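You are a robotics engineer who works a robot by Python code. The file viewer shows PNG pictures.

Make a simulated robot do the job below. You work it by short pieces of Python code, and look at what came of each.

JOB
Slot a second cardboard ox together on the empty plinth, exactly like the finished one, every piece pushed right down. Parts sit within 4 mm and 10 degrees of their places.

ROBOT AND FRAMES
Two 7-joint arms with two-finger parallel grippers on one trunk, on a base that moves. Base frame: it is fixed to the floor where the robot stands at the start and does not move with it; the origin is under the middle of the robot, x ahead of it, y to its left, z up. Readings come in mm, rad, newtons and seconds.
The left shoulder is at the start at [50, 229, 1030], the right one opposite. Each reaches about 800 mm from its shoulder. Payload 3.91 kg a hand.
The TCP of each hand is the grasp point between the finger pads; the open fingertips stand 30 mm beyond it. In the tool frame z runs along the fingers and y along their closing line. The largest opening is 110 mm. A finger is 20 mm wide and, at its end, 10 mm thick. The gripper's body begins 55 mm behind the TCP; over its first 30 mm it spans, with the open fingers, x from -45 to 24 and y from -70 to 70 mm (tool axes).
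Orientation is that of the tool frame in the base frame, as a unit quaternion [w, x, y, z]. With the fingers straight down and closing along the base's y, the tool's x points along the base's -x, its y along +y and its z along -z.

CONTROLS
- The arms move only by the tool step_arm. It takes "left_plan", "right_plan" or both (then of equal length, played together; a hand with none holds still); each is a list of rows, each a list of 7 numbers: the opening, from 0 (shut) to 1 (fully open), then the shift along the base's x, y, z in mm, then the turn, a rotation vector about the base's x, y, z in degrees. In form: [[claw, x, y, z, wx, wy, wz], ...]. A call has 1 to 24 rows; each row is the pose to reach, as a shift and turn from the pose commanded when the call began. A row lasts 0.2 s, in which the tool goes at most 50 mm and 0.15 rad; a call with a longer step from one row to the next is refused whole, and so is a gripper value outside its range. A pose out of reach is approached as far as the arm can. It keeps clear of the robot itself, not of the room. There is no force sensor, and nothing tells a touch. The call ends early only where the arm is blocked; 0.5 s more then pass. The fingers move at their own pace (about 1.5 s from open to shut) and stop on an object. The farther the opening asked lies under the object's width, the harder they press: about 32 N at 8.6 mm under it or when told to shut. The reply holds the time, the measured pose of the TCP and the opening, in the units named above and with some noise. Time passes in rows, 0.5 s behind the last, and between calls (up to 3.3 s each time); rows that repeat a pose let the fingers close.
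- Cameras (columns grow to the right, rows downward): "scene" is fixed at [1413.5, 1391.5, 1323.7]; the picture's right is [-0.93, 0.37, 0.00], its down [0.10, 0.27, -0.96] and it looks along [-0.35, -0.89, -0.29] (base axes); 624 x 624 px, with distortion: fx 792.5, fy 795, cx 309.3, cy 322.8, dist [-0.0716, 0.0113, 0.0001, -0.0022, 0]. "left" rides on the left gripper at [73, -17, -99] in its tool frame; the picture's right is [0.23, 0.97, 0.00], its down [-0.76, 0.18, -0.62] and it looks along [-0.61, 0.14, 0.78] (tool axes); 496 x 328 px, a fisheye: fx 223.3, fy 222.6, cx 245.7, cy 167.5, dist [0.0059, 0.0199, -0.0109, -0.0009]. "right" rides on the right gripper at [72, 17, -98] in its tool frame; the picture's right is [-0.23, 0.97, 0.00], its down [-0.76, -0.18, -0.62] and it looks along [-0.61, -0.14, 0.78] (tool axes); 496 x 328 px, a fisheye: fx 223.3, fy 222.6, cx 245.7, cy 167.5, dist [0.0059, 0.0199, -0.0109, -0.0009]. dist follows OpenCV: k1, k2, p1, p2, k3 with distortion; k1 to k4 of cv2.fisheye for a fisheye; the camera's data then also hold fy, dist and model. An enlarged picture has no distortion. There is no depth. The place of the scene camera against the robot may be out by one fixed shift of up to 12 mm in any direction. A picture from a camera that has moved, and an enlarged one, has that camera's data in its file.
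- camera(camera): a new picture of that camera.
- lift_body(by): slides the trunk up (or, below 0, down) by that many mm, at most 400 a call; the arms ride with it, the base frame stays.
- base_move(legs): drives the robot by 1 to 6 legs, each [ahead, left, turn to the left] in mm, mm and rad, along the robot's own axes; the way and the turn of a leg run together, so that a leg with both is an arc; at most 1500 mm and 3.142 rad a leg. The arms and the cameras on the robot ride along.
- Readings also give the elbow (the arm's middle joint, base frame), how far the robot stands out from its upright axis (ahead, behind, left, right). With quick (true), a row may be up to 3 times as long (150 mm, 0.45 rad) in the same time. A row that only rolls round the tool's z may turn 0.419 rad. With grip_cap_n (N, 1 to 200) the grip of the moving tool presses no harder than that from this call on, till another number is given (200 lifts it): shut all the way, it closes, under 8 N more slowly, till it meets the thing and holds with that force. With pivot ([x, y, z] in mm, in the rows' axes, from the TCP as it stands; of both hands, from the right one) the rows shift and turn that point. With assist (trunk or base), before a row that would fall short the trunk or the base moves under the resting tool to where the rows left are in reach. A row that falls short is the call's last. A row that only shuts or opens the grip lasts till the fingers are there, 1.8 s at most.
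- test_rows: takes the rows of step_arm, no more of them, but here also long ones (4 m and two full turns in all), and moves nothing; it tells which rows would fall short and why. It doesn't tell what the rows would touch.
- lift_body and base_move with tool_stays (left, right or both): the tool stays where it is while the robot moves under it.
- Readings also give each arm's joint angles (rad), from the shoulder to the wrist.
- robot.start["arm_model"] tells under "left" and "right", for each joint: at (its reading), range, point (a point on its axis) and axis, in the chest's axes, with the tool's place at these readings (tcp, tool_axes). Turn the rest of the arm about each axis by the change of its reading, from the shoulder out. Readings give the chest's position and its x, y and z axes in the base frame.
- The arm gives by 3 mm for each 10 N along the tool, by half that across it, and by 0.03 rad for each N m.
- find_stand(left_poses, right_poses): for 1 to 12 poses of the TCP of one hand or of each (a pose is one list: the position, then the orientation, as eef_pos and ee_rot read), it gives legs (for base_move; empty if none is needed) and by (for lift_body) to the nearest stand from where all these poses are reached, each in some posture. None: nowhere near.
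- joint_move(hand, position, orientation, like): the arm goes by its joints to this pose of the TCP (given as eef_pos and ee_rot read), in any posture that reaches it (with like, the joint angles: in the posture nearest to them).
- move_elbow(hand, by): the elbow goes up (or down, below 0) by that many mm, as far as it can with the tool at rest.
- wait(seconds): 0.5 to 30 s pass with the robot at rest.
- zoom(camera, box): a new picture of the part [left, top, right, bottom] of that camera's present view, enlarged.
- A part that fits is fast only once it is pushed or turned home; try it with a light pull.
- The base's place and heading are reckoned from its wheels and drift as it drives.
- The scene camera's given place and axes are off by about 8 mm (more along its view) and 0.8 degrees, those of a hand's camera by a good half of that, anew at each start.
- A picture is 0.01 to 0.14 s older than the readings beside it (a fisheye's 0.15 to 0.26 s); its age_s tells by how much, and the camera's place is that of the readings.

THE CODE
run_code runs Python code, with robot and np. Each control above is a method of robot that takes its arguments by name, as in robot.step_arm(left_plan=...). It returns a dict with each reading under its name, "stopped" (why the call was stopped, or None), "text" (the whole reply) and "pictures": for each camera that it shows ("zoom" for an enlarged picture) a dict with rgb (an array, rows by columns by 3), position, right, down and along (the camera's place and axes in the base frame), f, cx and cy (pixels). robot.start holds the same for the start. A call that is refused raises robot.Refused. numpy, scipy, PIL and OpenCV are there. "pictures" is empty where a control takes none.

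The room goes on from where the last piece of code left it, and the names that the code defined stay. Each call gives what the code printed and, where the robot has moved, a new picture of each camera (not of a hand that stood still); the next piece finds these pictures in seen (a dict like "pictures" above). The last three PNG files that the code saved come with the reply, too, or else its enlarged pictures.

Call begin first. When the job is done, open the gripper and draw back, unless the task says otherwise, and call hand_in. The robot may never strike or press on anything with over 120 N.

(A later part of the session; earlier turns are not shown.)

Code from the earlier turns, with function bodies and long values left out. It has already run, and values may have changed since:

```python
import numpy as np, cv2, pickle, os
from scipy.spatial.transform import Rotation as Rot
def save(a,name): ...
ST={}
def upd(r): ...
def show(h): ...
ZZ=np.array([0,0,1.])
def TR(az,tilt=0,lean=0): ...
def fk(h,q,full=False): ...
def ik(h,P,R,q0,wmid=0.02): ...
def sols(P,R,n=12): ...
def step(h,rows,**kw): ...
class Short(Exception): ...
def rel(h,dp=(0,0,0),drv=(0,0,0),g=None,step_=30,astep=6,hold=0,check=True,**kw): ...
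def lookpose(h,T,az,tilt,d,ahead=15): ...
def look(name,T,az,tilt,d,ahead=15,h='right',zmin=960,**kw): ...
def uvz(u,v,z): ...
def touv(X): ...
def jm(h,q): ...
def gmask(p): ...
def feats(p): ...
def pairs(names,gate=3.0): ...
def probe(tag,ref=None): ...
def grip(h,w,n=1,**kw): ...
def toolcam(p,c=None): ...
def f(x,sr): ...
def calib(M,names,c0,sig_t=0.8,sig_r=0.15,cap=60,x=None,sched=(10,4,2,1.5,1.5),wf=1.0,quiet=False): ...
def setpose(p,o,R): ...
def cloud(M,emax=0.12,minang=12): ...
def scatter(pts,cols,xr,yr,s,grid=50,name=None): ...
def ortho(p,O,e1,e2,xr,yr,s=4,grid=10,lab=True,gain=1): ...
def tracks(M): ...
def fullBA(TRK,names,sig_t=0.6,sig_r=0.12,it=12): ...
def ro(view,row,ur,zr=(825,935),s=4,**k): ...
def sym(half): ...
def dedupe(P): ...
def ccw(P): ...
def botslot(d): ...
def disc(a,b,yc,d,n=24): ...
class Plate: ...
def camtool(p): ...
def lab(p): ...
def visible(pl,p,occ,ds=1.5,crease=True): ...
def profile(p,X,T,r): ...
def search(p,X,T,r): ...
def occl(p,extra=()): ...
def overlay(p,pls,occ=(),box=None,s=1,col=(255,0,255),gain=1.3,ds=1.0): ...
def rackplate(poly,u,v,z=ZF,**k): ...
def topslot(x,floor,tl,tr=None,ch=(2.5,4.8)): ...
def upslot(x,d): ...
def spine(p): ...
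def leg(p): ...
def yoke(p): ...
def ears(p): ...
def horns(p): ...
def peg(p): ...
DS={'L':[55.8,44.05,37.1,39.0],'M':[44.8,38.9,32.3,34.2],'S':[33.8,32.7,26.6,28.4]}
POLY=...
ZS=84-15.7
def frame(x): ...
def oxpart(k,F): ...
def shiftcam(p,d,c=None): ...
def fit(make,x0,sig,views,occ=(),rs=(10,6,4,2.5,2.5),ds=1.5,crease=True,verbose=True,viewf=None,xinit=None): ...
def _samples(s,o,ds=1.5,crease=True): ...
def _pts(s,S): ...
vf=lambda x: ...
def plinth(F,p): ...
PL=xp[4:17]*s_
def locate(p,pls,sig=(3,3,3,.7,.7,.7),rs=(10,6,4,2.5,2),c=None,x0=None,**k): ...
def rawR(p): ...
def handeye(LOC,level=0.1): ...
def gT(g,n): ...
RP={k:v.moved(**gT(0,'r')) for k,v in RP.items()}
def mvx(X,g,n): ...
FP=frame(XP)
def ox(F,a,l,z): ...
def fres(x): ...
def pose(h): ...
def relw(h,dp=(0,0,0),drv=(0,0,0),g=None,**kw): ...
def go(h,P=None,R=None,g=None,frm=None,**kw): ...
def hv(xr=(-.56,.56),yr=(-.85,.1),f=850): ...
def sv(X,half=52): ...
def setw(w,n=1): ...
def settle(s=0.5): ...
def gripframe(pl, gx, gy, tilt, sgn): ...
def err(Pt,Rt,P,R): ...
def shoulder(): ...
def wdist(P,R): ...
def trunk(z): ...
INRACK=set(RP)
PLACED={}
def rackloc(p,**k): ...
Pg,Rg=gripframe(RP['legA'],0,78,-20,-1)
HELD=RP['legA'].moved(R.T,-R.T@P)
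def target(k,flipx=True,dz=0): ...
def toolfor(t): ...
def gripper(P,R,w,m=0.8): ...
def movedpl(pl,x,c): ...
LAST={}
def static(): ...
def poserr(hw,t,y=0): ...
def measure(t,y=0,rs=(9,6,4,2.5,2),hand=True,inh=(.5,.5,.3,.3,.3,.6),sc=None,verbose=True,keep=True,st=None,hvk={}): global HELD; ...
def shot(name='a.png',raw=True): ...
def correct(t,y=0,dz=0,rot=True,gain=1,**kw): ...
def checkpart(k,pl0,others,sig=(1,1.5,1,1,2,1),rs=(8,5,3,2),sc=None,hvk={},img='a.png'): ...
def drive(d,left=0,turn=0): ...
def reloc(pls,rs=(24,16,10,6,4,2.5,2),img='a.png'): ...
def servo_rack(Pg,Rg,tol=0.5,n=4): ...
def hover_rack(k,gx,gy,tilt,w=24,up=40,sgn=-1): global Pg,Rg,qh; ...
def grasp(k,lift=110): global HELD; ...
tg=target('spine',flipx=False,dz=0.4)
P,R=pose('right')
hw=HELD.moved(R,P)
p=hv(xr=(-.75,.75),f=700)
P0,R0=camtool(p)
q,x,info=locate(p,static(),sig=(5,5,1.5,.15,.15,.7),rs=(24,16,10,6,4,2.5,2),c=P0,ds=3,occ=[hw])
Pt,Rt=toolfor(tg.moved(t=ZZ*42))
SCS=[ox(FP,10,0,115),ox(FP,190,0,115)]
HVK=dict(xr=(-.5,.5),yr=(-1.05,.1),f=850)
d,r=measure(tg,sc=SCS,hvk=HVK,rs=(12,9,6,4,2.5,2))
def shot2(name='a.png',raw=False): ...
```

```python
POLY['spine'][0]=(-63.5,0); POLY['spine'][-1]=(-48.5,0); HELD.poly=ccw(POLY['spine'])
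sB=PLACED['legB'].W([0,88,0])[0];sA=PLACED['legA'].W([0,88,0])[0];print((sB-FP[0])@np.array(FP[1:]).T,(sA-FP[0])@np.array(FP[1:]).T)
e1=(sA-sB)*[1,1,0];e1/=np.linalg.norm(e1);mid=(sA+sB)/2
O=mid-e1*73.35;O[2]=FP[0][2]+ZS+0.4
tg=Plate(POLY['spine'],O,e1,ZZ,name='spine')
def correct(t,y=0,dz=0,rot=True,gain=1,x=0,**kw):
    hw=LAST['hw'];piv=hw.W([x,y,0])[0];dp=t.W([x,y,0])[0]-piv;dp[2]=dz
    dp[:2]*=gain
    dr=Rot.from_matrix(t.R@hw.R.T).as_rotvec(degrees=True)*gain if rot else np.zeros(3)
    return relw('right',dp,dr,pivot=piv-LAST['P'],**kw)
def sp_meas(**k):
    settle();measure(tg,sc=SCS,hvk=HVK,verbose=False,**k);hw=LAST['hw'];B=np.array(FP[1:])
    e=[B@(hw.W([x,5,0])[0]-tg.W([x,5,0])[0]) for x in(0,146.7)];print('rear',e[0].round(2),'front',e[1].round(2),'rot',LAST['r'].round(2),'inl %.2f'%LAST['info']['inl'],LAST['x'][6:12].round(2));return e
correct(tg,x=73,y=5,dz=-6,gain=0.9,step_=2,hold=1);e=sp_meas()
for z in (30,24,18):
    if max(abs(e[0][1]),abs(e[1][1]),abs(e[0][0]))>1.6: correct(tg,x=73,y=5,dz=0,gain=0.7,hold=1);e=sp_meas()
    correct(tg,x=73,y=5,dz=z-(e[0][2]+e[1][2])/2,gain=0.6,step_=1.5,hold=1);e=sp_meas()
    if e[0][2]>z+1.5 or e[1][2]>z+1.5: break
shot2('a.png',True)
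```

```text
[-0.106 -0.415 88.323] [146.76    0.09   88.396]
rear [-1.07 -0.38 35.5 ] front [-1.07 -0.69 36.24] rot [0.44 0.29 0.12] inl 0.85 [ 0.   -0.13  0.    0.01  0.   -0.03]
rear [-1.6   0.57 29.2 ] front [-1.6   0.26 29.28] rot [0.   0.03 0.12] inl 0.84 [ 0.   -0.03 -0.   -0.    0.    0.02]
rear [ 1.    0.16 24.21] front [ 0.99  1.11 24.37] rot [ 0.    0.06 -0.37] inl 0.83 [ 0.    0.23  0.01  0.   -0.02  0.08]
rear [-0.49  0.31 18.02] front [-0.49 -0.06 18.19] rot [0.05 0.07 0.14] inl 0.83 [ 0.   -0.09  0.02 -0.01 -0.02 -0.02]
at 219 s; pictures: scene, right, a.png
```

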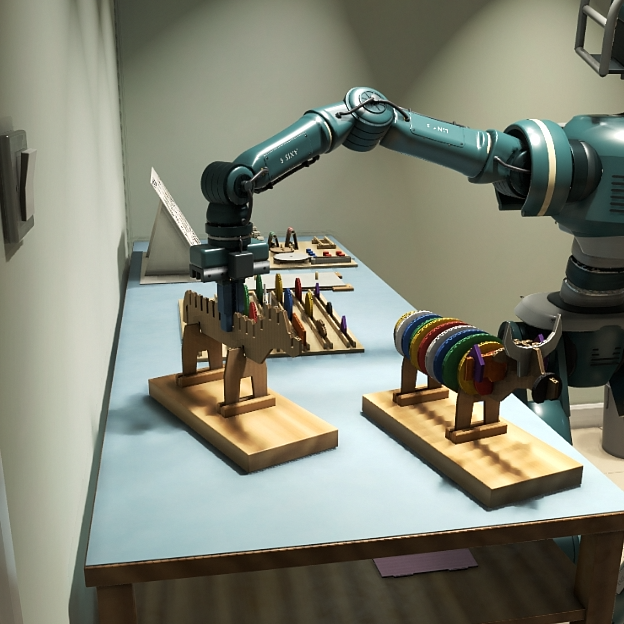

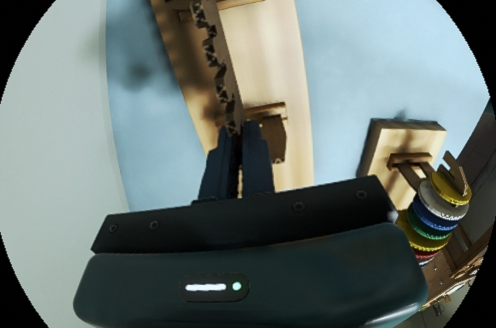

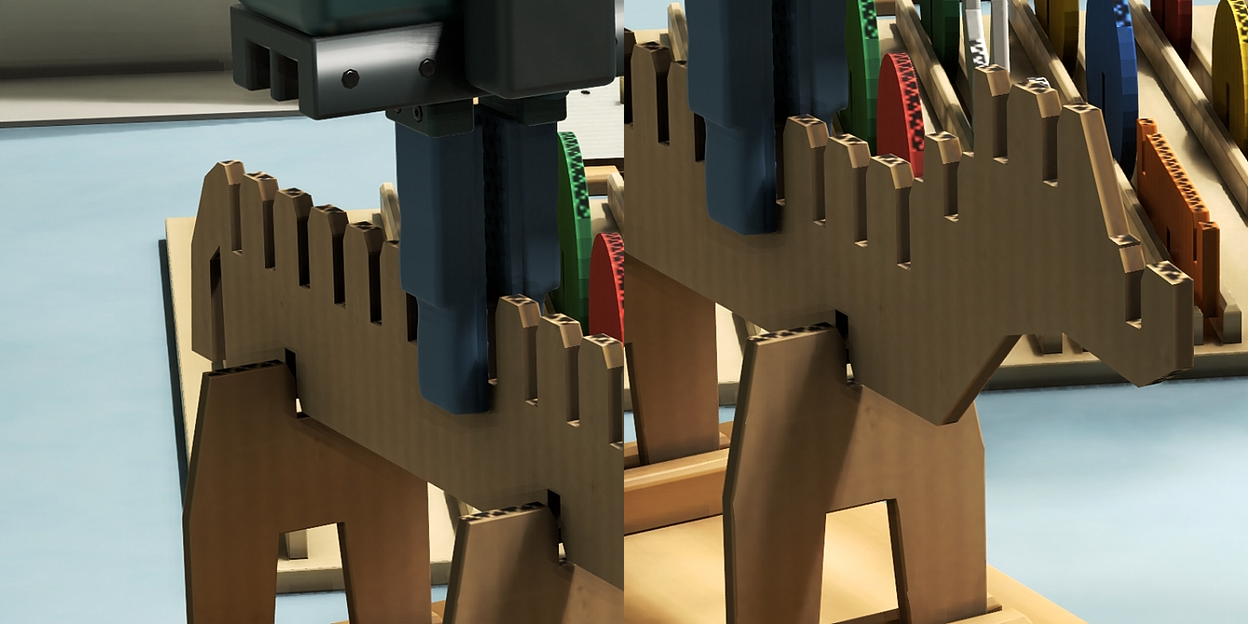

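```python
for z in (9,3):
    dz=z-(e[0][2]+e[1][2])/2
    correct(tg,x=73,y=5,dz=dz,gain=0.4,rot=False,step_=1.5,hold=1);e=sp_meas()
    if e[0][2]>z+1.5 or e[1][2]>z+1.5: break
else:
    relw('right',-ZZ*((e[0][2]+e[1][2])/2+3.5),step_=1,hold=1);e=sp_meas()
shot2('a.png',True)
```

```text
rear [ 0.29 -0.11  9.14] front [ 0.29 -0.47  9.39] rot [0.06 0.1  0.14] inl 0.84 [-0.02 -0.01 -0.01  0.    0.01 -0.05]
rear [-0.63  0.12  3.27] front [-0.63 -0.2   3.51] rot [-0.02  0.1   0.13] inl 0.85 [ 0.03  0.05  0.02  0.03 -0.02  0.07]
rear [ 0.14  0.32 -0.64] front [ 0.14  0.05 -0.48] rot [-0.09  0.06  0.1 ] inl 0.85 [ 0.01  0.04 -0.01  0.01  0.01  0.03]
at 226 s; pictures: scene, right, a.png
```

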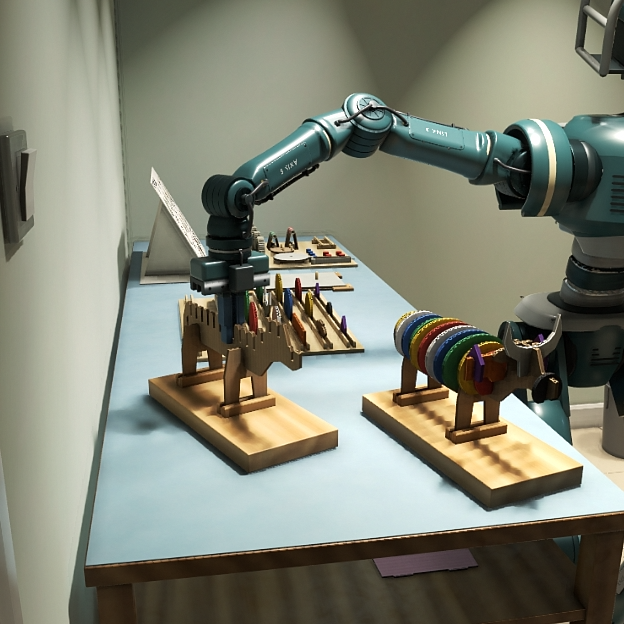

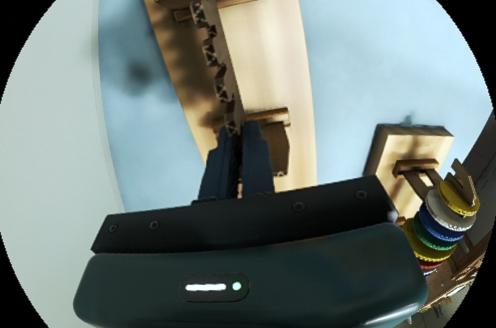

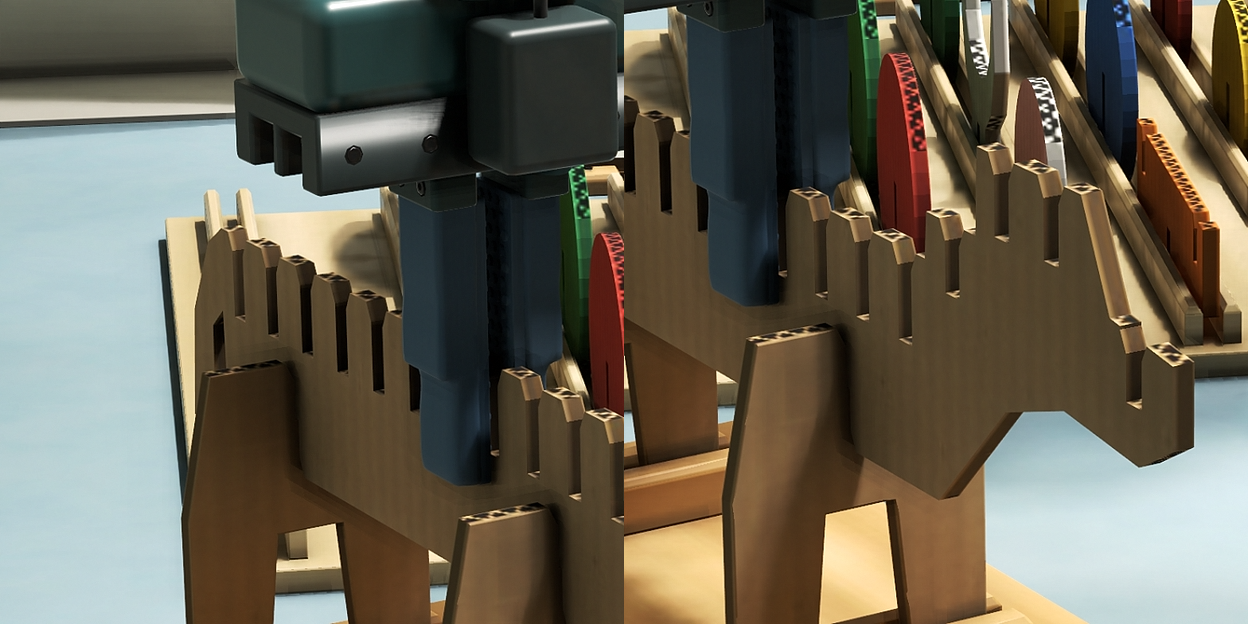

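```python
relw('right',-ZZ*2,step_=1,hold=1);e=sp_meas()
relw('right',ZZ*4.2,step_=1,hold=1)
setw(16); settle()
relw('right',ZZ*45,step_=6); settle()
PLACED['spine']=checkpart('spine',tg.moved(t=-ZZ*.5),static(),sig=(1,1,1,1,1,1),sc=SCS,hvk=HVK,img=None)
shot2('a.png')
```

```text
rear [ 0.1   0.3  -0.66] front [ 0.1   0.07 -0.53] rot [-0.21  0.05  0.09] inl 0.83 [-0.01  0.02 -0.01  0.01  0.   -0.01]
spine a,l,z [-0.21 -0.18 -0.3 ] rot [-0.1   0.07 -0.09] n 2669 med 0.35 inl 0.85
at 232 s; pictures: scene, right, a.png
```

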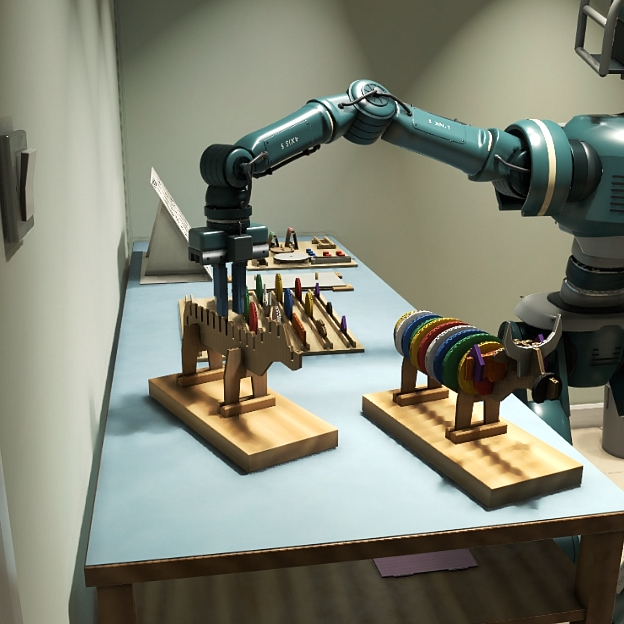

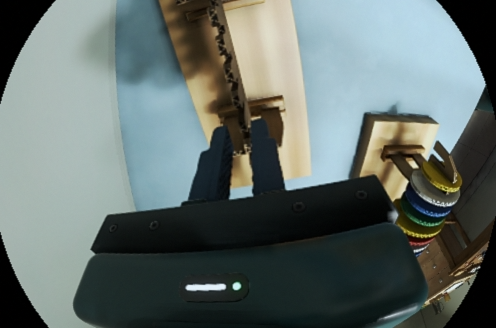

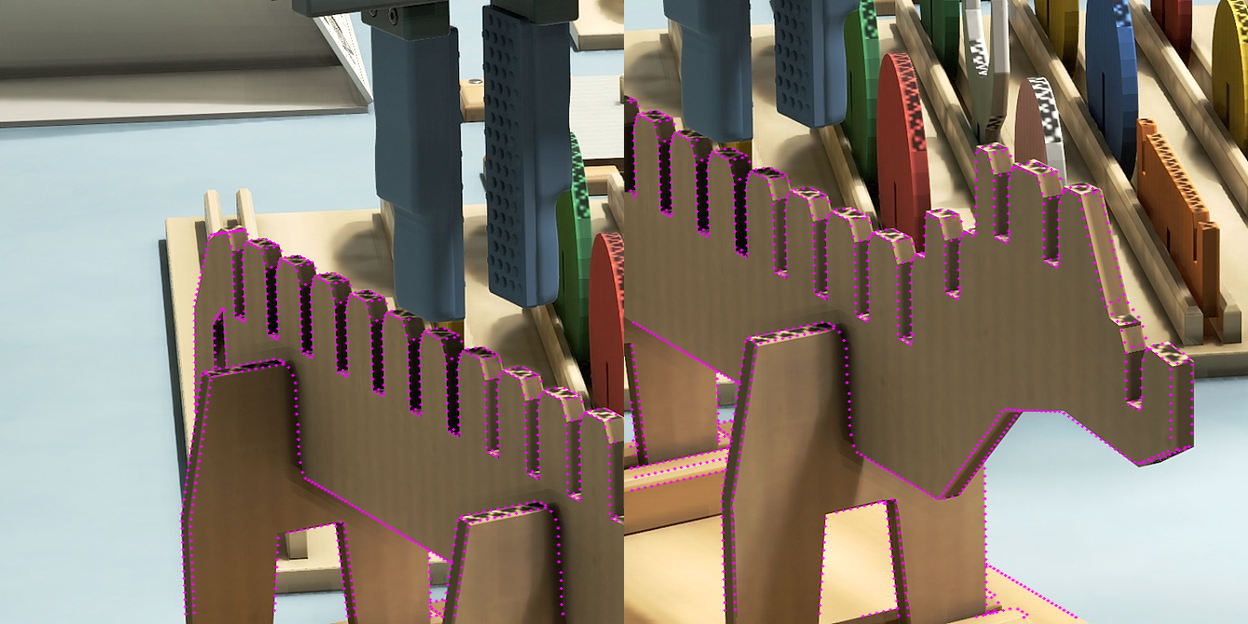

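```python
lib15=r'''
def spineframe():
    s=PLACED['spine'];A=s.e1*[1,1,0];A/=np.linalg.norm(A);return s.O-s.e2*ZS,s.e1,np.cross(s.e1,s.e2),s.e2
def seat(k):
    t=oxpart(k,spineframe());return Plate(t.poly,t.O,-t.e1,t.e2,name=k)
def to_rack():
    P,R=pose('right')
    if abs(ST['right_gripper_width']-24)>3 and P[2]>1060: setw(24)
    go('right',[P[0],P[1],max(P[2],1085)])
    go('right',uvz(250,950,1080),TR(315,-20))
    go('right',uvz(90,930,1010),TR(258.8,-20))
def to_ox(tg,h):
    Pt,Rt=toolfor(tg.moved(t=ZZ*h));zt=Pt[2]+max(0,1024-(tg.O[2]+h));P,R=pose('right')
    print(' wd %.0f zt %.0f'%(wdist(Pt,Rt),zt))
    go('right',uvz(100,930,max(P[2],1040)),TR(262,-20))
    go('right',uvz(250,950,zt),TR(318,-20))
    go('right',[Pt[0],Pt[1],zt],Rt);settle()
    if zt-Pt[2]>3:
        measure(tg,rs=(14,9,6,4,2.5,2));assert LAST['info']['inl']>0.6 and np.abs(LAST['d'][:2]).max()<5
        correct(tg,dz=h-LAST['d'][2],step_=6,hold=1);settle()
    return measure(tg)
def insert(tg,levels,tol=1.3,push=3.5,y=10):
    d=poserr(LAST['hw'],tg,y)[0]
    for z in levels:
        for i in range(3):
            if np.abs(d[:2]).max()<tol and np.abs(LAST['r']).max()<0.8: break
            correct(tg,y=y,dz=-0.5,gain=0.6,hold=1);settle();d,r=measure(tg,y=y,rs=(6,4,2.5,2))
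        assert np.abs(d[:2]).max()<tol+0.4 and LAST['info']['inl']>0.6
        correct(tg,y=y,dz=z-d[2],gain=0.5,rot=False,step_=2,hold=1);settle();d,r=measure(tg,y=y,rs=(9,6,4,2.5,2))
        if d[2]>z+1.8: shot('b.png');raise Short('did not follow')
    correct(tg,y=y,dz=-(d[2]+push),gain=0.4,rot=False,step_=1,hold=1);settle();d,r=measure(tg,y=y,rs=(7,4,2.5,2))
    LAST['pre']=d[2]+push
    return d
def release(k,w=10.5,up=45):
    hw=LAST['hw']
    relw('right',ZZ*max(0,LAST['pre']-0.7),step_=1,hold=1)
    setw(w);settle()
    relw('right',ZZ*20,step_=4);relw('right',ZZ*(up-20),step_=8);settle()
    hw=checkpart(k,hw,static(),sig=(1,1.5,1,1,1,1),img='c.png');PLACED[k]=hw
    print(' against the spine',[x.round(2) for x in poserr(hw,seat(k) if k[:3]!='peg' else pegseat(k))])
'''
exec(lib15); open('lib15.py','w').write(lib15)
relw('right',ZZ*55); setw(24)
go('right',uvz(250,950,1070),TR(270,-10))
drive(-95,0)
go('right',uvz(90,930,1010),TR(258.8,-20))
reloc([RP[n] for n in INRACK],img=None)
k='yellowS';hover_rack(k,16,POLY[k][:,1].max()-19,-20); show('right')
grasp(k); show('right')
```

```text
drive None [274.4, 122.3, 1.375] [ 221.384  478.344 1179.225]
fit [ 0.16  1.46  0.02 -0.06  0.02  0.08] sd [0.16 0.21 0.19 0.07 0.06 0.02] n 762/811 med 0.32 inl 0.90
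shoulder now [ 222.234  477.954 1179.1  ] yaw off -0.0018653982751679731
 hover err [-0.7 -2.  -0.6] [-0.16 -0.03  0.04] inl 0.85 wd 368
right [ 794.681 -129.777  938.8  ] x [-0.183 -0.922  0.342] y [-0.981  0.194  0.   ] z [-0.066 -0.335 -0.94 ] w 24.5 q [ 0.12  2.36 -2.05  2.02 -0.43  0.26  1.65] elb [728.7, 49.3, 1384.4] chest [276.0, 122.4, 1178.8] t 242.1
 rack err uvz [ 0.53  0.92 -0.9 ] rot [-0.16 -0.06 -0.05] n 233 med 0.38 inl 0.86 loc [ 0.4  0.9 -0.5  0.  -0.   0.1]
 rack err uvz [-0.19 -0.11  0.09] rot [ 0.47 -0.26 -0.03] n 230 med 0.35 inl 0.87 loc [ 1.3  0.5  0.5 -0.  -0.   0.1]
 width 4.4
Traceback (most recent call last):
  File "code79", line 49, in <module>
    grasp(k); show('right')
    ~~~~~^^^
AssertionError
at 247 s; pictures: scene, right, left, 860_zoom.png, 861_zoom.png, 862_zoom.png
```

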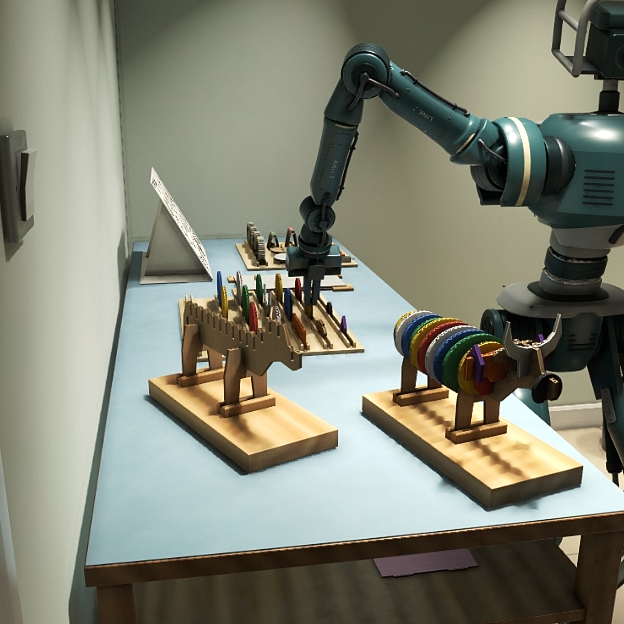

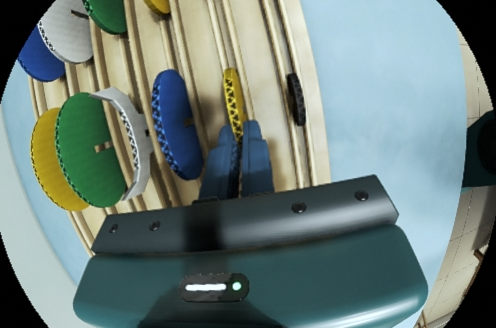

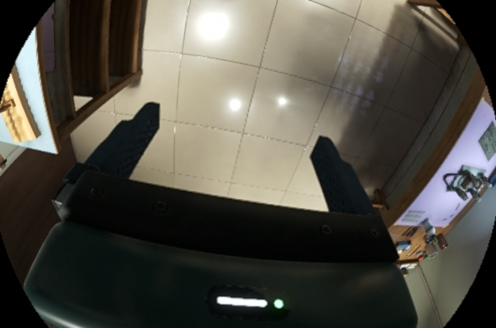

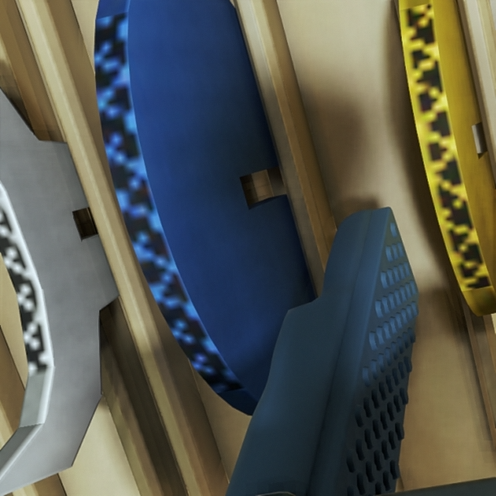

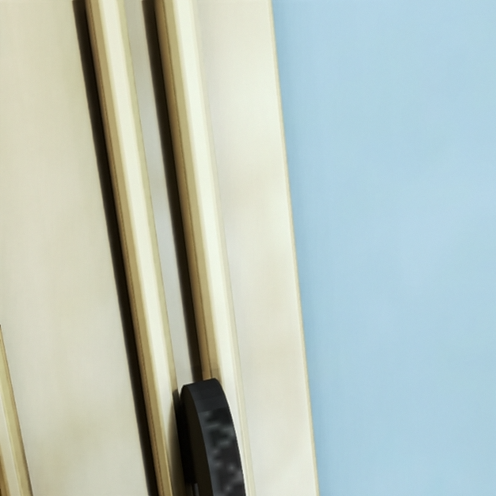

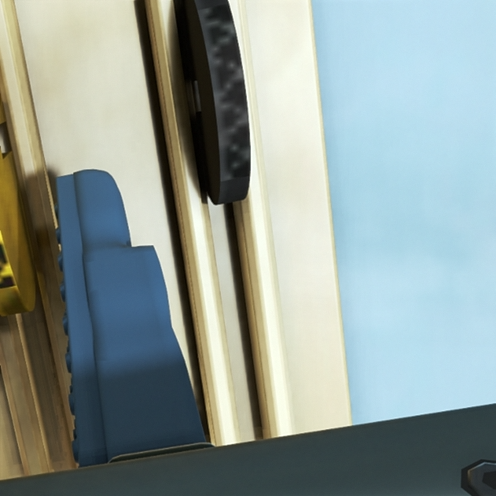

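```python
lib16=r'''
def grasp(k,lift=110):
    go('right',Pg,Rg,frm=camtool(qh),step_=8,hold=1)
    q=servo_rack(Pg,Rg)
    w=setw(0);settle();print(' width',ST['right_gripper_width']);assert 2.5<ST['right_gripper_width']<6.5
    liftout(k,lift)
def liftout(k,lift=110):
    global HELD
    p=hv();INRACK.discard(k);P0,R0=camtool(p);oth=[RP[n] for n in INRACK];gp=RP[k].L(P0+R0[:,2]*22)[0]*[1,1,0]
    x,info=fit(lambda x:[movedpl(RP[k],x[6:],gp)]+oth,np.zeros(12),[1,1,1,.15,.15,.15,.3,.2,.6,.5,.5,.15],None,viewf=lambda x:[shiftcam(p,x[:6],P0)],rs=(9,6,4,2.5,2),ds=2.5,verbose=False)
    q=shiftcam(p,x[:6],P0);P,R=camtool(q);hw=movedpl(RP[k],x[6:],gp);print(' gripped; piece moved',x[6:].round(2),'inl %.2f'%info['inl'])
    HELD=hw.moved(R.T,-R.T@P);HELD.ymin=-1e9;HELD.name=k
    save(overlay(q,[hw]+oth,ds=2)[:,150:-100],'a.png')
    relw('right',[0,0,20],step_=4);relw('right',[0,0,lift-20],step_=20)
'''
exec(lib16); open('lib16.py','w').write(lib16)
liftout(k,lift=125); show('right')
tg=seat(k); sd=DS[k[-1]][3]
to_ox(tg,24+sd+6); shot('b.png'); save(LAST['vs'][1]['rgb'],'c.png'); show('right')
```

```text
gripped; piece moved [-0.08  0.02  0.13  0.24 -0.04 -0.01] inl 0.91
right [ 792.981 -129.777 1022.5  ] x [-0.183 -0.919  0.349] y [-0.98   0.197  0.003] z [-0.072 -0.341 -0.937] w 4.4 q [-0.05  2.56 -2.03  2.04 -0.09  0.45  1.26] elb [693.9, 91.1, 1429.7] chest [276.1, 122.4, 1179.6] t 249.8
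 wd 519 zt 1092
 piece a,l,z [-1.32  1.66 97.4 ] rot [-0.39 -0.21 -0.63] | tool [-0.29 -1.59 -2.34  0.08 -0.38 -0.01] inhand [-0.04  0.43 -0.18  0.32 -0.16 -0.21] sc [-0.18  0.05 -0.33] n 1420 med 0.41 inl 0.85
 piece a,l,z [ 0.83 -0.6  58.4 ] rot [-0.21  0.02 -0.11] | tool [ 0.59 -0.74 -1.37  0.26 -0.    0.02] inhand [-0.07  0.11  0.02  0.02 -0.08 -0.11] sc [-0.11 -0.38 -0.27] n 1610 med 0.35 inl 0.84
right [1091.69   147.313 1052.4  ] x [0.916 0.198 0.349] y [ 0.213 -0.977 -0.004] z [ 0.34   0.078 -0.937] w 4.4 q [ 0.51  2.13 -1.16  1.25 -1.02  0.91  0.34] elb [766.0, 8.4, 1311.8] chest [276.3, 123.0, 1180.2] t 259.7
at 260 s; pictures: scene, right, a.png, b.png, c.png
```

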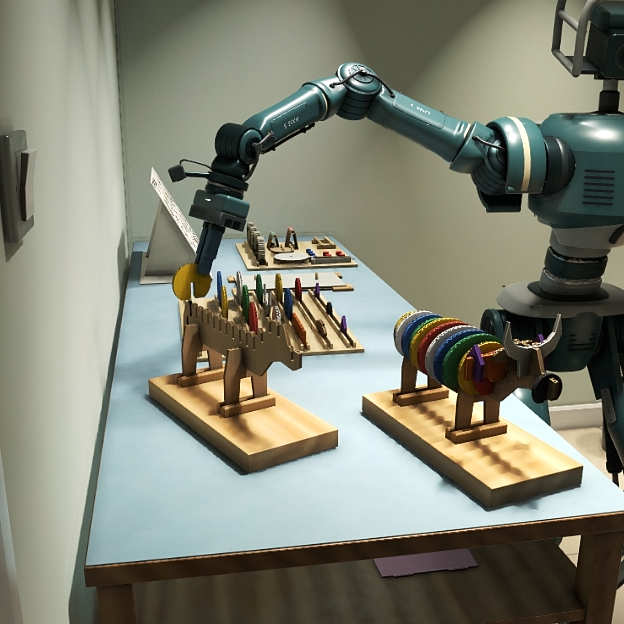

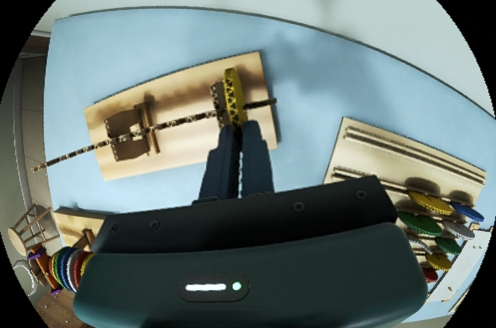

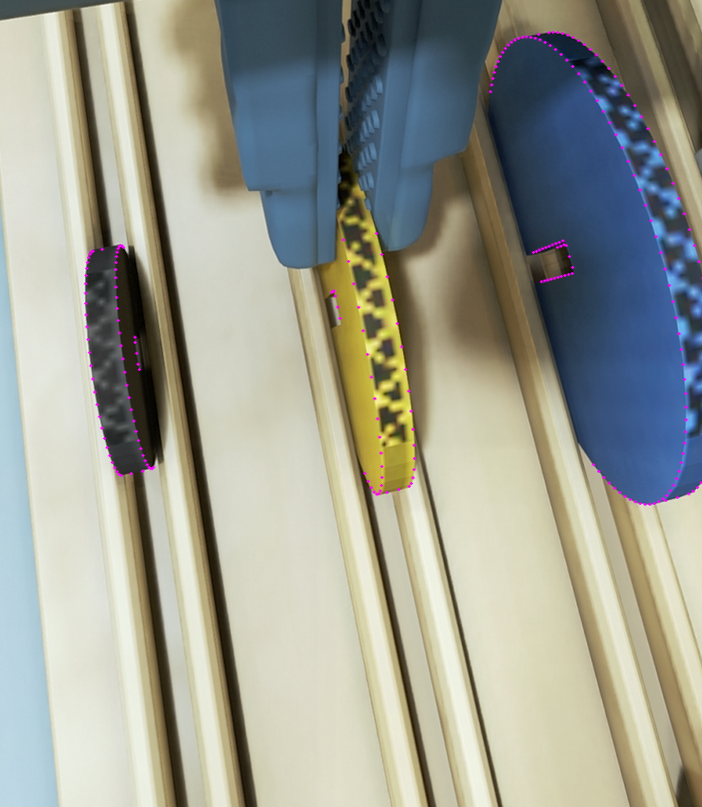

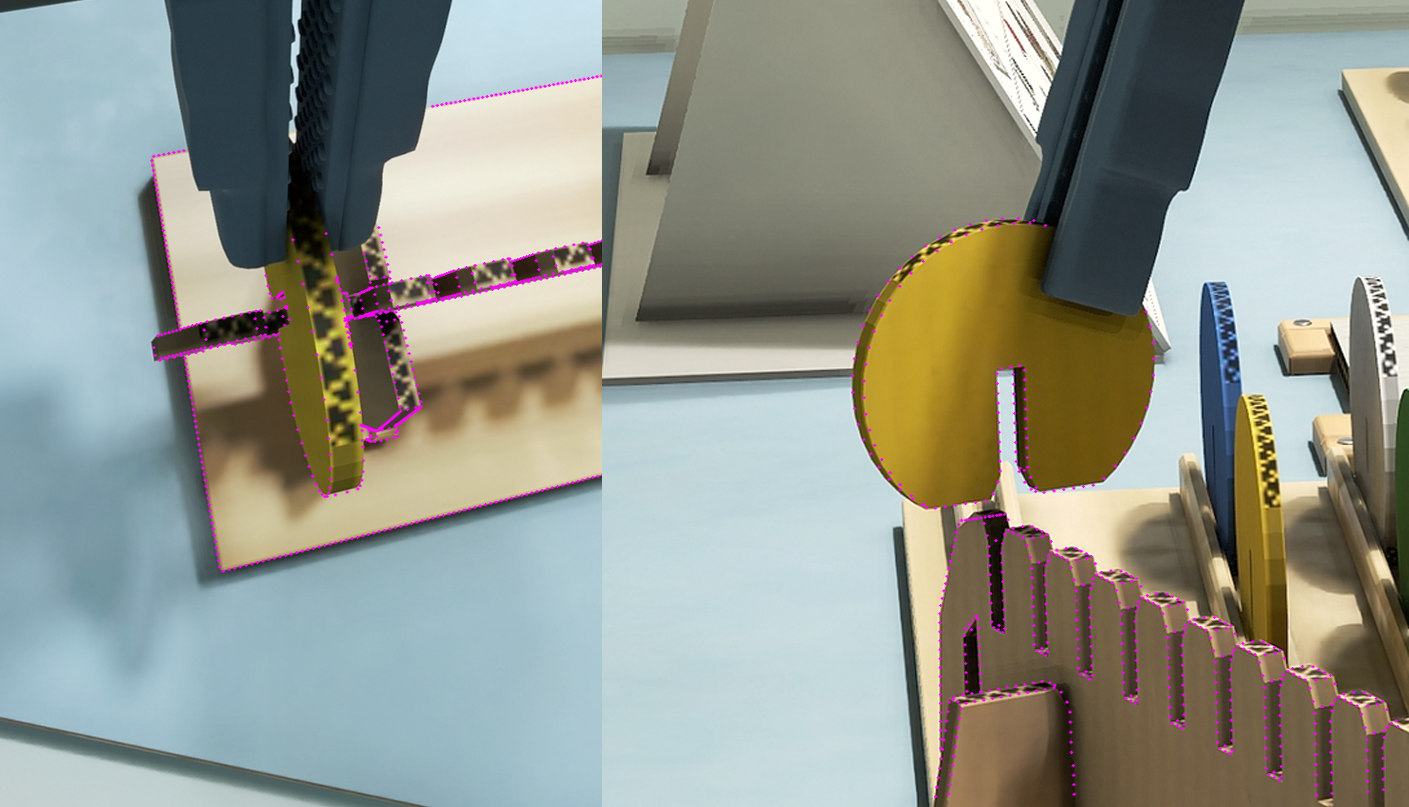

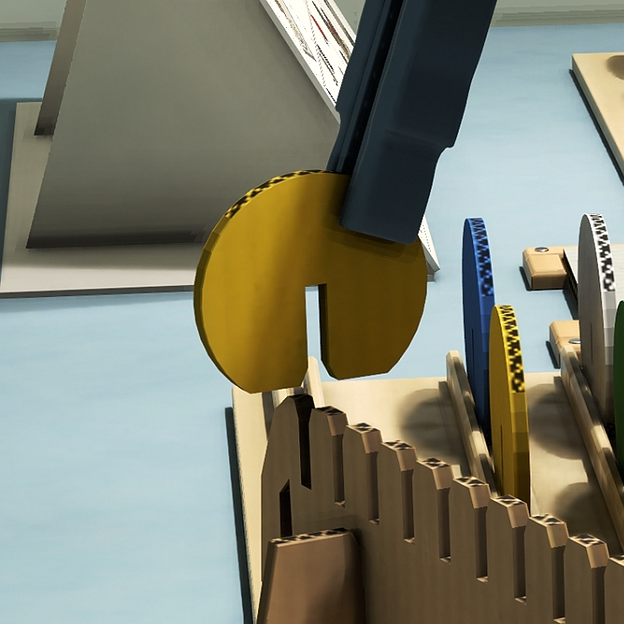

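```python
d=insert(tg,[sd+3,17,4]); shot('b.png')
```

```text
piece a,l,z [ 0.85  0.05 32.14] rot [0.12 0.07 0.19] | tool [-0.26 -1.13 -1.21  0.11 -0.04  0.04] inhand [-0.08 -0.22  0.06 -0.01 -0.05  0.03] sc [-0.14 -0.29 -0.3 ] n 1515 med 0.30 inl 0.86
 piece a,l,z [-0.26  0.2  16.24] rot [ 0.37 -0.04  0.15] | tool [-0.17 -0.48 -0.86  0.09 -0.04  0.02] inhand [-0.04 -0.6   0.09  0.03  0.    0.33] sc [-0.42  0.01 -0.4 ] n 1488 med 0.28 inl 0.88
 piece a,l,z [-0.11 -0.34  4.34] rot [0.6  0.05 0.23] | tool [-0.23 -0.1  -0.52  0.1   0.18  0.1 ] inhand [0.19 0.25 0.   0.05 0.   0.06] sc [-0.08  0.04 -0.33] n 1491 med 0.38 inl 0.87
 piece a,l,z [-0.44  0.13 -0.97] rot [0.19 0.26 0.1 ] | tool [ 0.48 -0.19 -0.22  0.22  0.27  0.14] inhand [ 0.04  0.15  0.01  0.    0.   -0.04] sc [ 0.03  0.21 -0.05] n 1363 med 0.41 inl 0.85
at 271 s; pictures: scene, right, b.png
```

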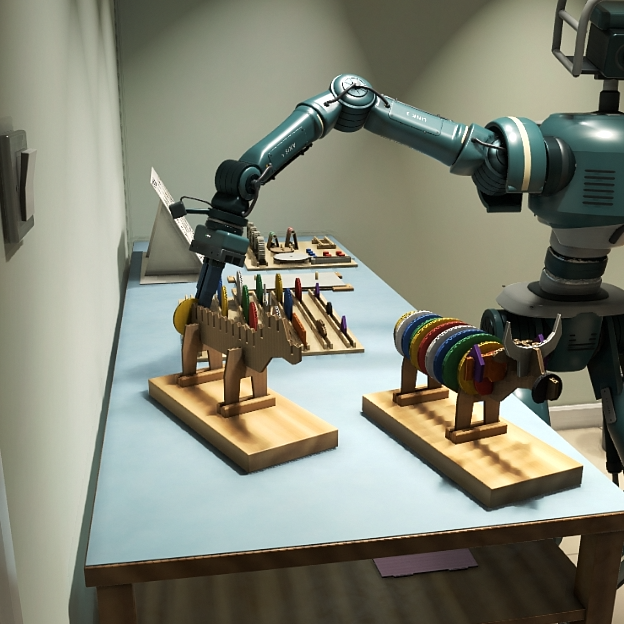

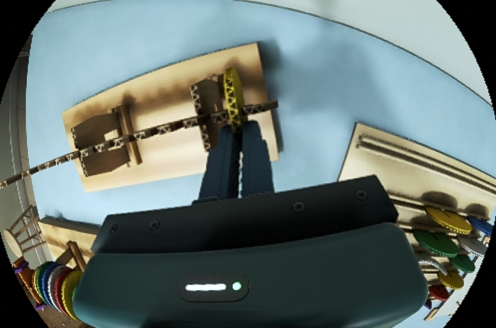

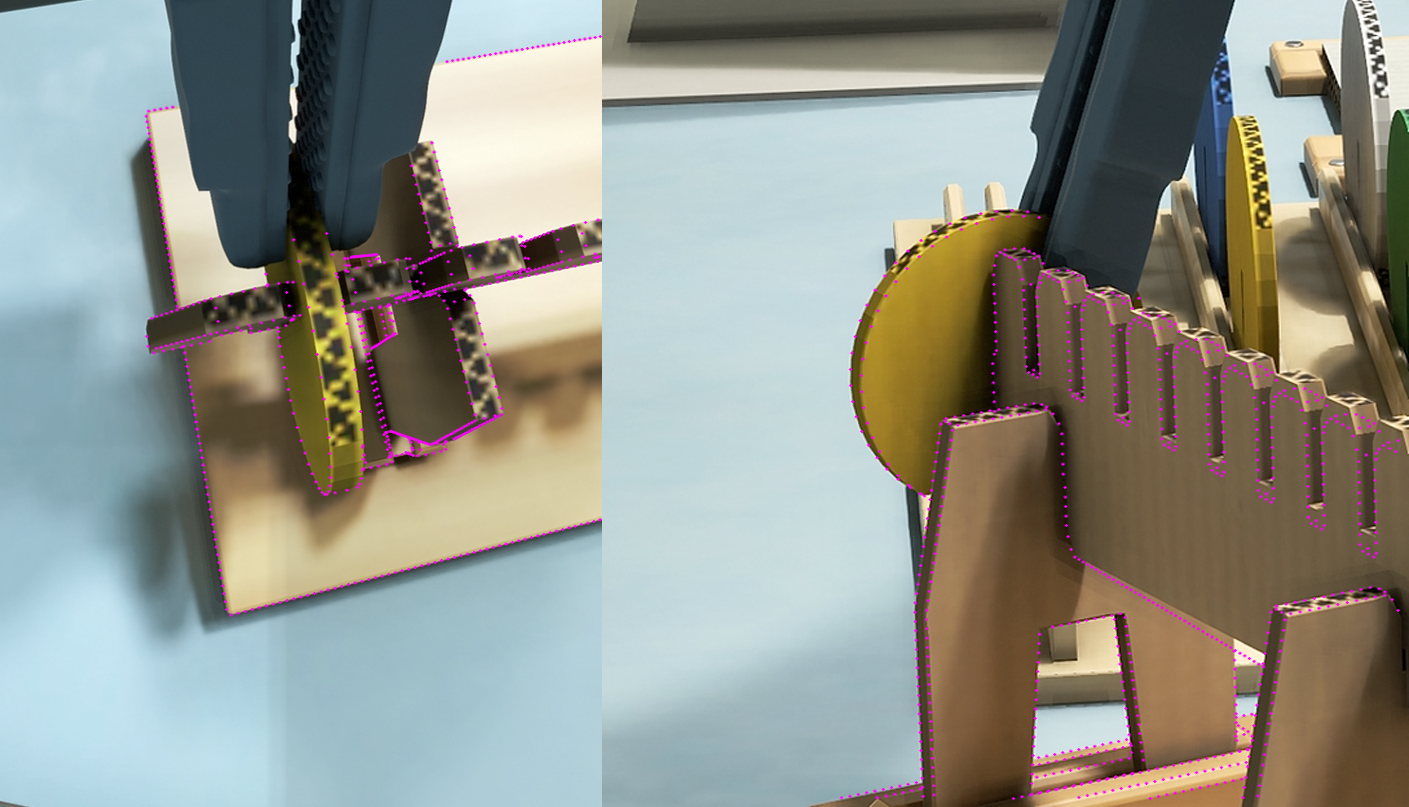

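```python
def spinecheck(img='a.png'):
    zs=[sv(c) for c in SCS];others=plinth(FP,PL)+[v for n,v in PLACED.items() if n in('legA','legB')];occ=[v for n,v in PLACED.items() if n not in('legA','legB','spine')]+gripper(*pose('right'),ST['right_gripper_width'],m=2.5)
    s0=PLACED['spine'];best=None
    for a0 in (0,0.8,1.6,2.4,-0.8):
        x,info=fit(lambda x:[movedpl(s0,[x[3],x[4],0,0,0,x[5]],[0,16,0])]+others,np.zeros(6),[.5,.5,.5,.7,1,3],None,viewf=lambda x:[shiftcam(z,x[:3]) for z in zs],occ=occ,rs=(9,6,4,2.5),ds=3,verbose=False,xinit=[0,0,0,0,0,a0])
        if best is None or info['inl']>best[1]['inl']: best=(x,info)
        if info['inl']>0.78: break
    x,info=best;s=movedpl(s0,[x[3],x[4],0,0,0,x[5]],[0,16,0])
    print(' spine: lift at rear leg %.2f, at front leg %.2f, at nose %.2f, shift %.2f, inl %.2f'%(*[(s.W([a,16,0])-s0.W([a,16,0]))[0,2] for a in(0,146.7,290)],x[3],info['inl']))
    if img: save(np.hstack([overlay(shiftcam(z,x[:3]),[s]+others,occ=occ,ds=2) for z in zs]),img)
    return s
spinecheck(None)
relw('right',ZZ*1.8,step_=0.6,hold=1);settle()
spinecheck();d,r=measure(tg,y=10,rs=(7,4,2.5,2))
```

```text
spine: lift at rear leg 0.97, at front leg 0.96, at nose 0.95, shift -0.46, inl 0.79
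 spine: lift at rear leg 0.30, at front leg 3.84, at nose 7.31, shift 0.32, inl 0.80
 piece a,l,z [ 0.17 -0.14 -0.41] rot [-0.08 -0.01  0.1 ] | tool [ 0.03 -0.12 -0.98 -0.11 -0.09  0.03] inhand [-0.68 -0.29  0.01 -0.07 -0.   -0.24] sc [ 0.28  0.11 -0.05] n 1195 med 0.41 inl 0.81
at 272 s; pictures: scene, a.png
```

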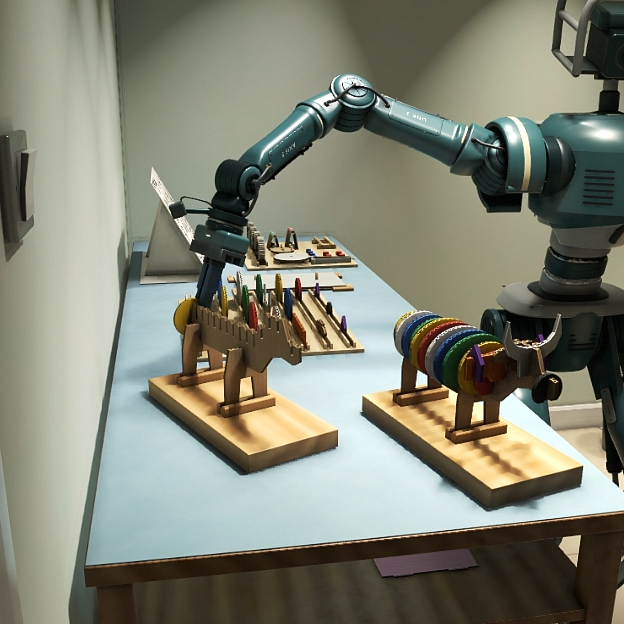

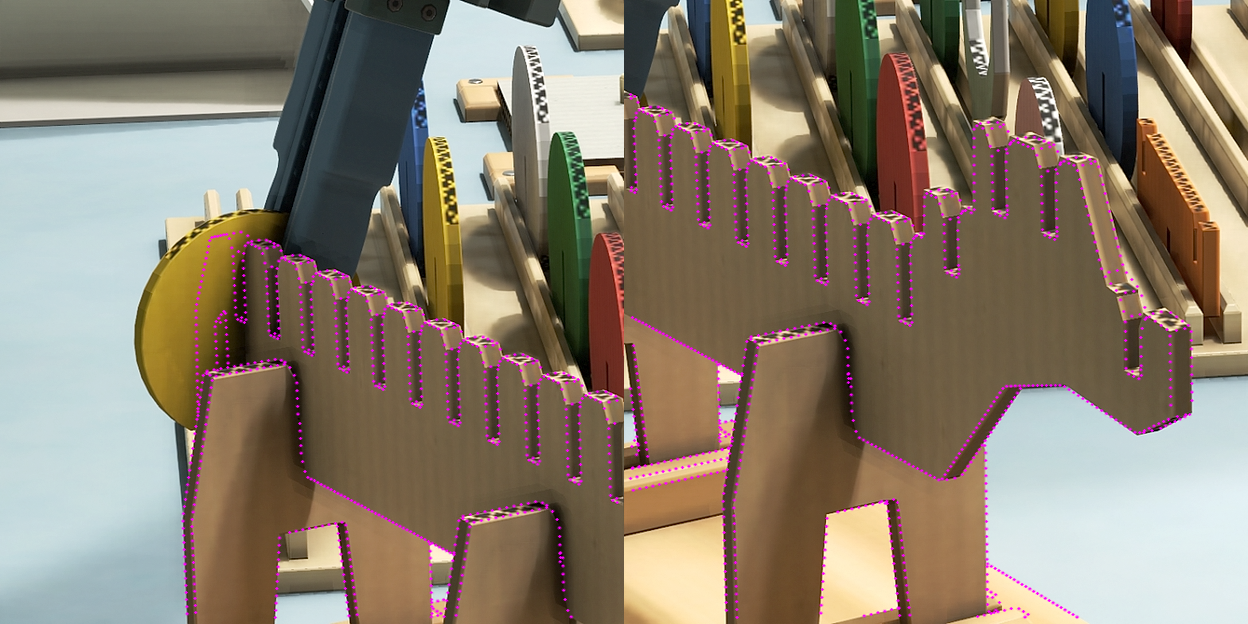

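```python
relw('right',ZZ*1.3,step_=0.6,hold=1);settle()
spinecheck(None)
setw(10.5);settle()
relw('right',ZZ*20,step_=4);relw('right',ZZ*25,step_=8);settle()
s=spinecheck()
```

```text
spine: lift at rear leg 1.23, at front leg -1.02, at nose -3.22, shift -0.97, inl 0.72
 spine: lift at rear leg 0.23, at front leg -0.13, at nose -0.47, shift -0.49, inl 0.79
at 278 s; pictures: scene, right, a.png
```

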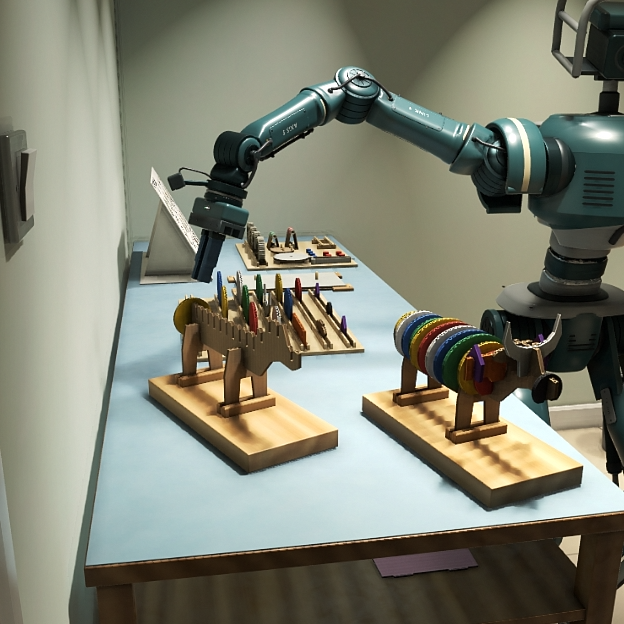

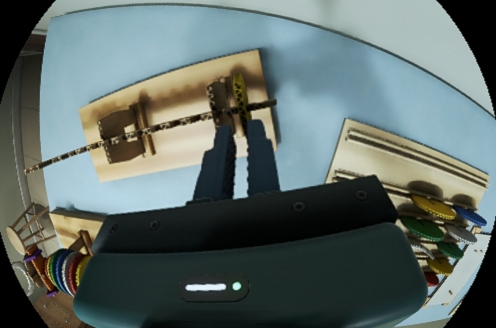

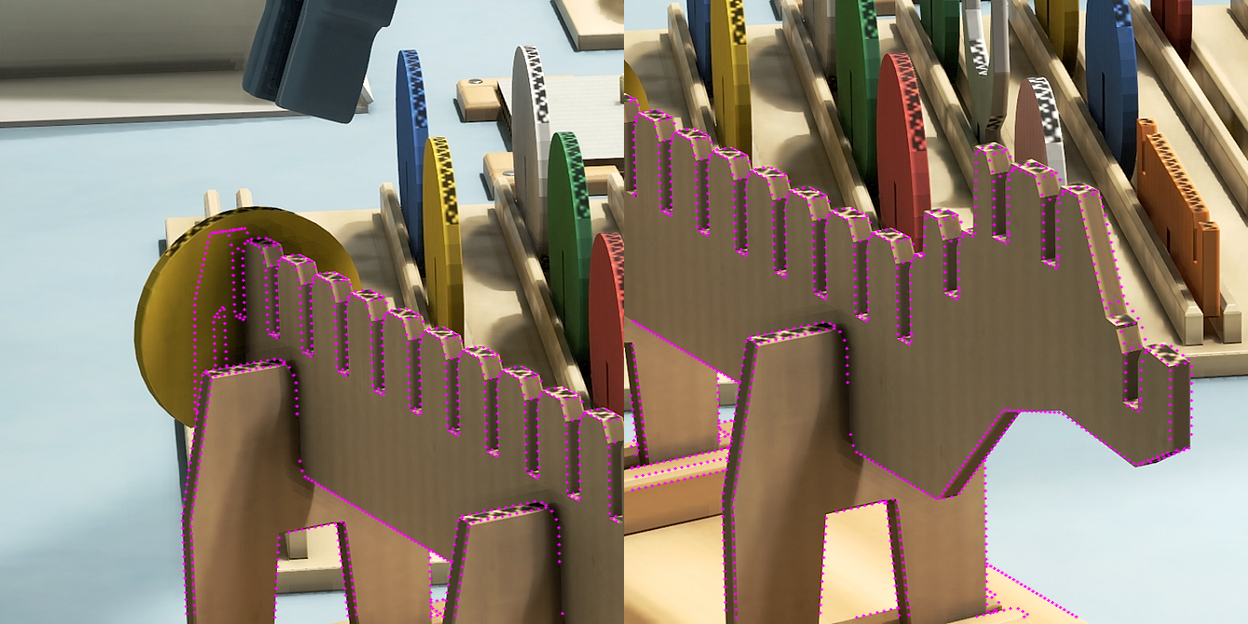

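```python
lib17=r'''
def refresh(k=None,hw=None,img='c.png',hvk=dict(xr=(-.75,.75),yr=(-.85,.1),f=750)):
    # fit the spine (with what sits on it) and the newest piece
    p=hv(**hvk);P0,R0=camtool(p);cs=list(SCS)
    if hw is not None: cs=[hw.W([0,hw.poly[:,1].max()*.5,0])[0]]+cs[1:] if hw.O@FP[1]-FP[0]@FP[1]<80 else [hw.W([0,hw.poly[:,1].max()*.5,0])[0],ox(FP,235,0,110)]
    zs=[sv(c) for c in cs];base=plinth(FP,PL)+[PLACED['legA'],PLACED['legB']];on=[n for n in PLACED if n not in('legA','legB',k)]
    c=ox(FP,73,0,84);B=np.array(FP[1:]).T
    def grp(x):
        T=dict(R=Rot.from_rotvec(B@np.radians(x[12:15])).as_matrix(),t=B@x[9:12],c=c);return [PLACED[n].moved(**T) for n in on]
    def mk(x): return ([movedpl(hw,x[15:21],[0,20,0])] if hw is not None else [])+grp(x)+base
    views=lambda x:[shiftcam(p,x[:6],P0)]+[shiftcam(z,x[6:9]) for z in zs]
    sig=np.r_[1,1,1,.15,.15,.15,.5,.5,.5,.5,.4,.4,.4,.3,.3,[.7,1,.7,1,1,1] if hw is not None else []]
    x,info=fit(mk,np.zeros(len(sig)),sig,None,viewf=views,occ=gripper(P0,R0,p['w'],m=1.8),rs=(10,7,4,2.5,2),ds=2.5,verbose=False)
    for n,q in zip(on,grp(x)): PLACED[n]=q
    s=PLACED['spine'];t=oxpart('spine',FP)
    print(' spine at rear/front leg',[(B.T@(s.W([a,16,0])-t.W([a,16,0]))[0]).round(2) for a in(0,146.7)],'rot',poserr(s,t)[1].round(2),'inl %.2f'%info['inl'])
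    vs=views(x);P,R=camtool(vs[0]);LAST.update(vs=vs,P=P,R=R,st=grp(x)+base,info=info,w=p['w'],hw=s)
    if hw is not None:
        PLACED[k]=LAST['hw']=mk(x)[0];d,r=poserr(PLACED[k],seat(k),20);print(' ',k,'against its seat a,l,z',d.round(2),'rot',r.round(2))
    if img: shot(img)
def release(k,w=10.5,up=45):
    hw=LAST['hw']
    if LAST['pre']>1: relw('right',ZZ*(LAST['pre']-0.5),step_=1,hold=1)
    setw(w);settle()
    relw('right',ZZ*20,step_=4);relw('right',ZZ*(up-20),step_=8);settle()
    t=seat(k);hw=hw.moved(t=ZZ*(t.O[2]-hw.O[2]))
    refresh(k,hw)
'''
exec(lib17); open('lib17.py','w').write(lib17)
refresh('yellowS',seat('yellowS'))
```

```text
spine at rear/front leg [array([-0.26, -0.54, -0.19]), array([-0.26,  0.37, -0.04])] rot [-0.05  0.06 -0.35] inl 0.86
  yellowS against its seat a,l,z [ 0.01  0.17 -0.02] rot [-0.03  0.    0.5 ]
at 278 s; pictures: c.png
```

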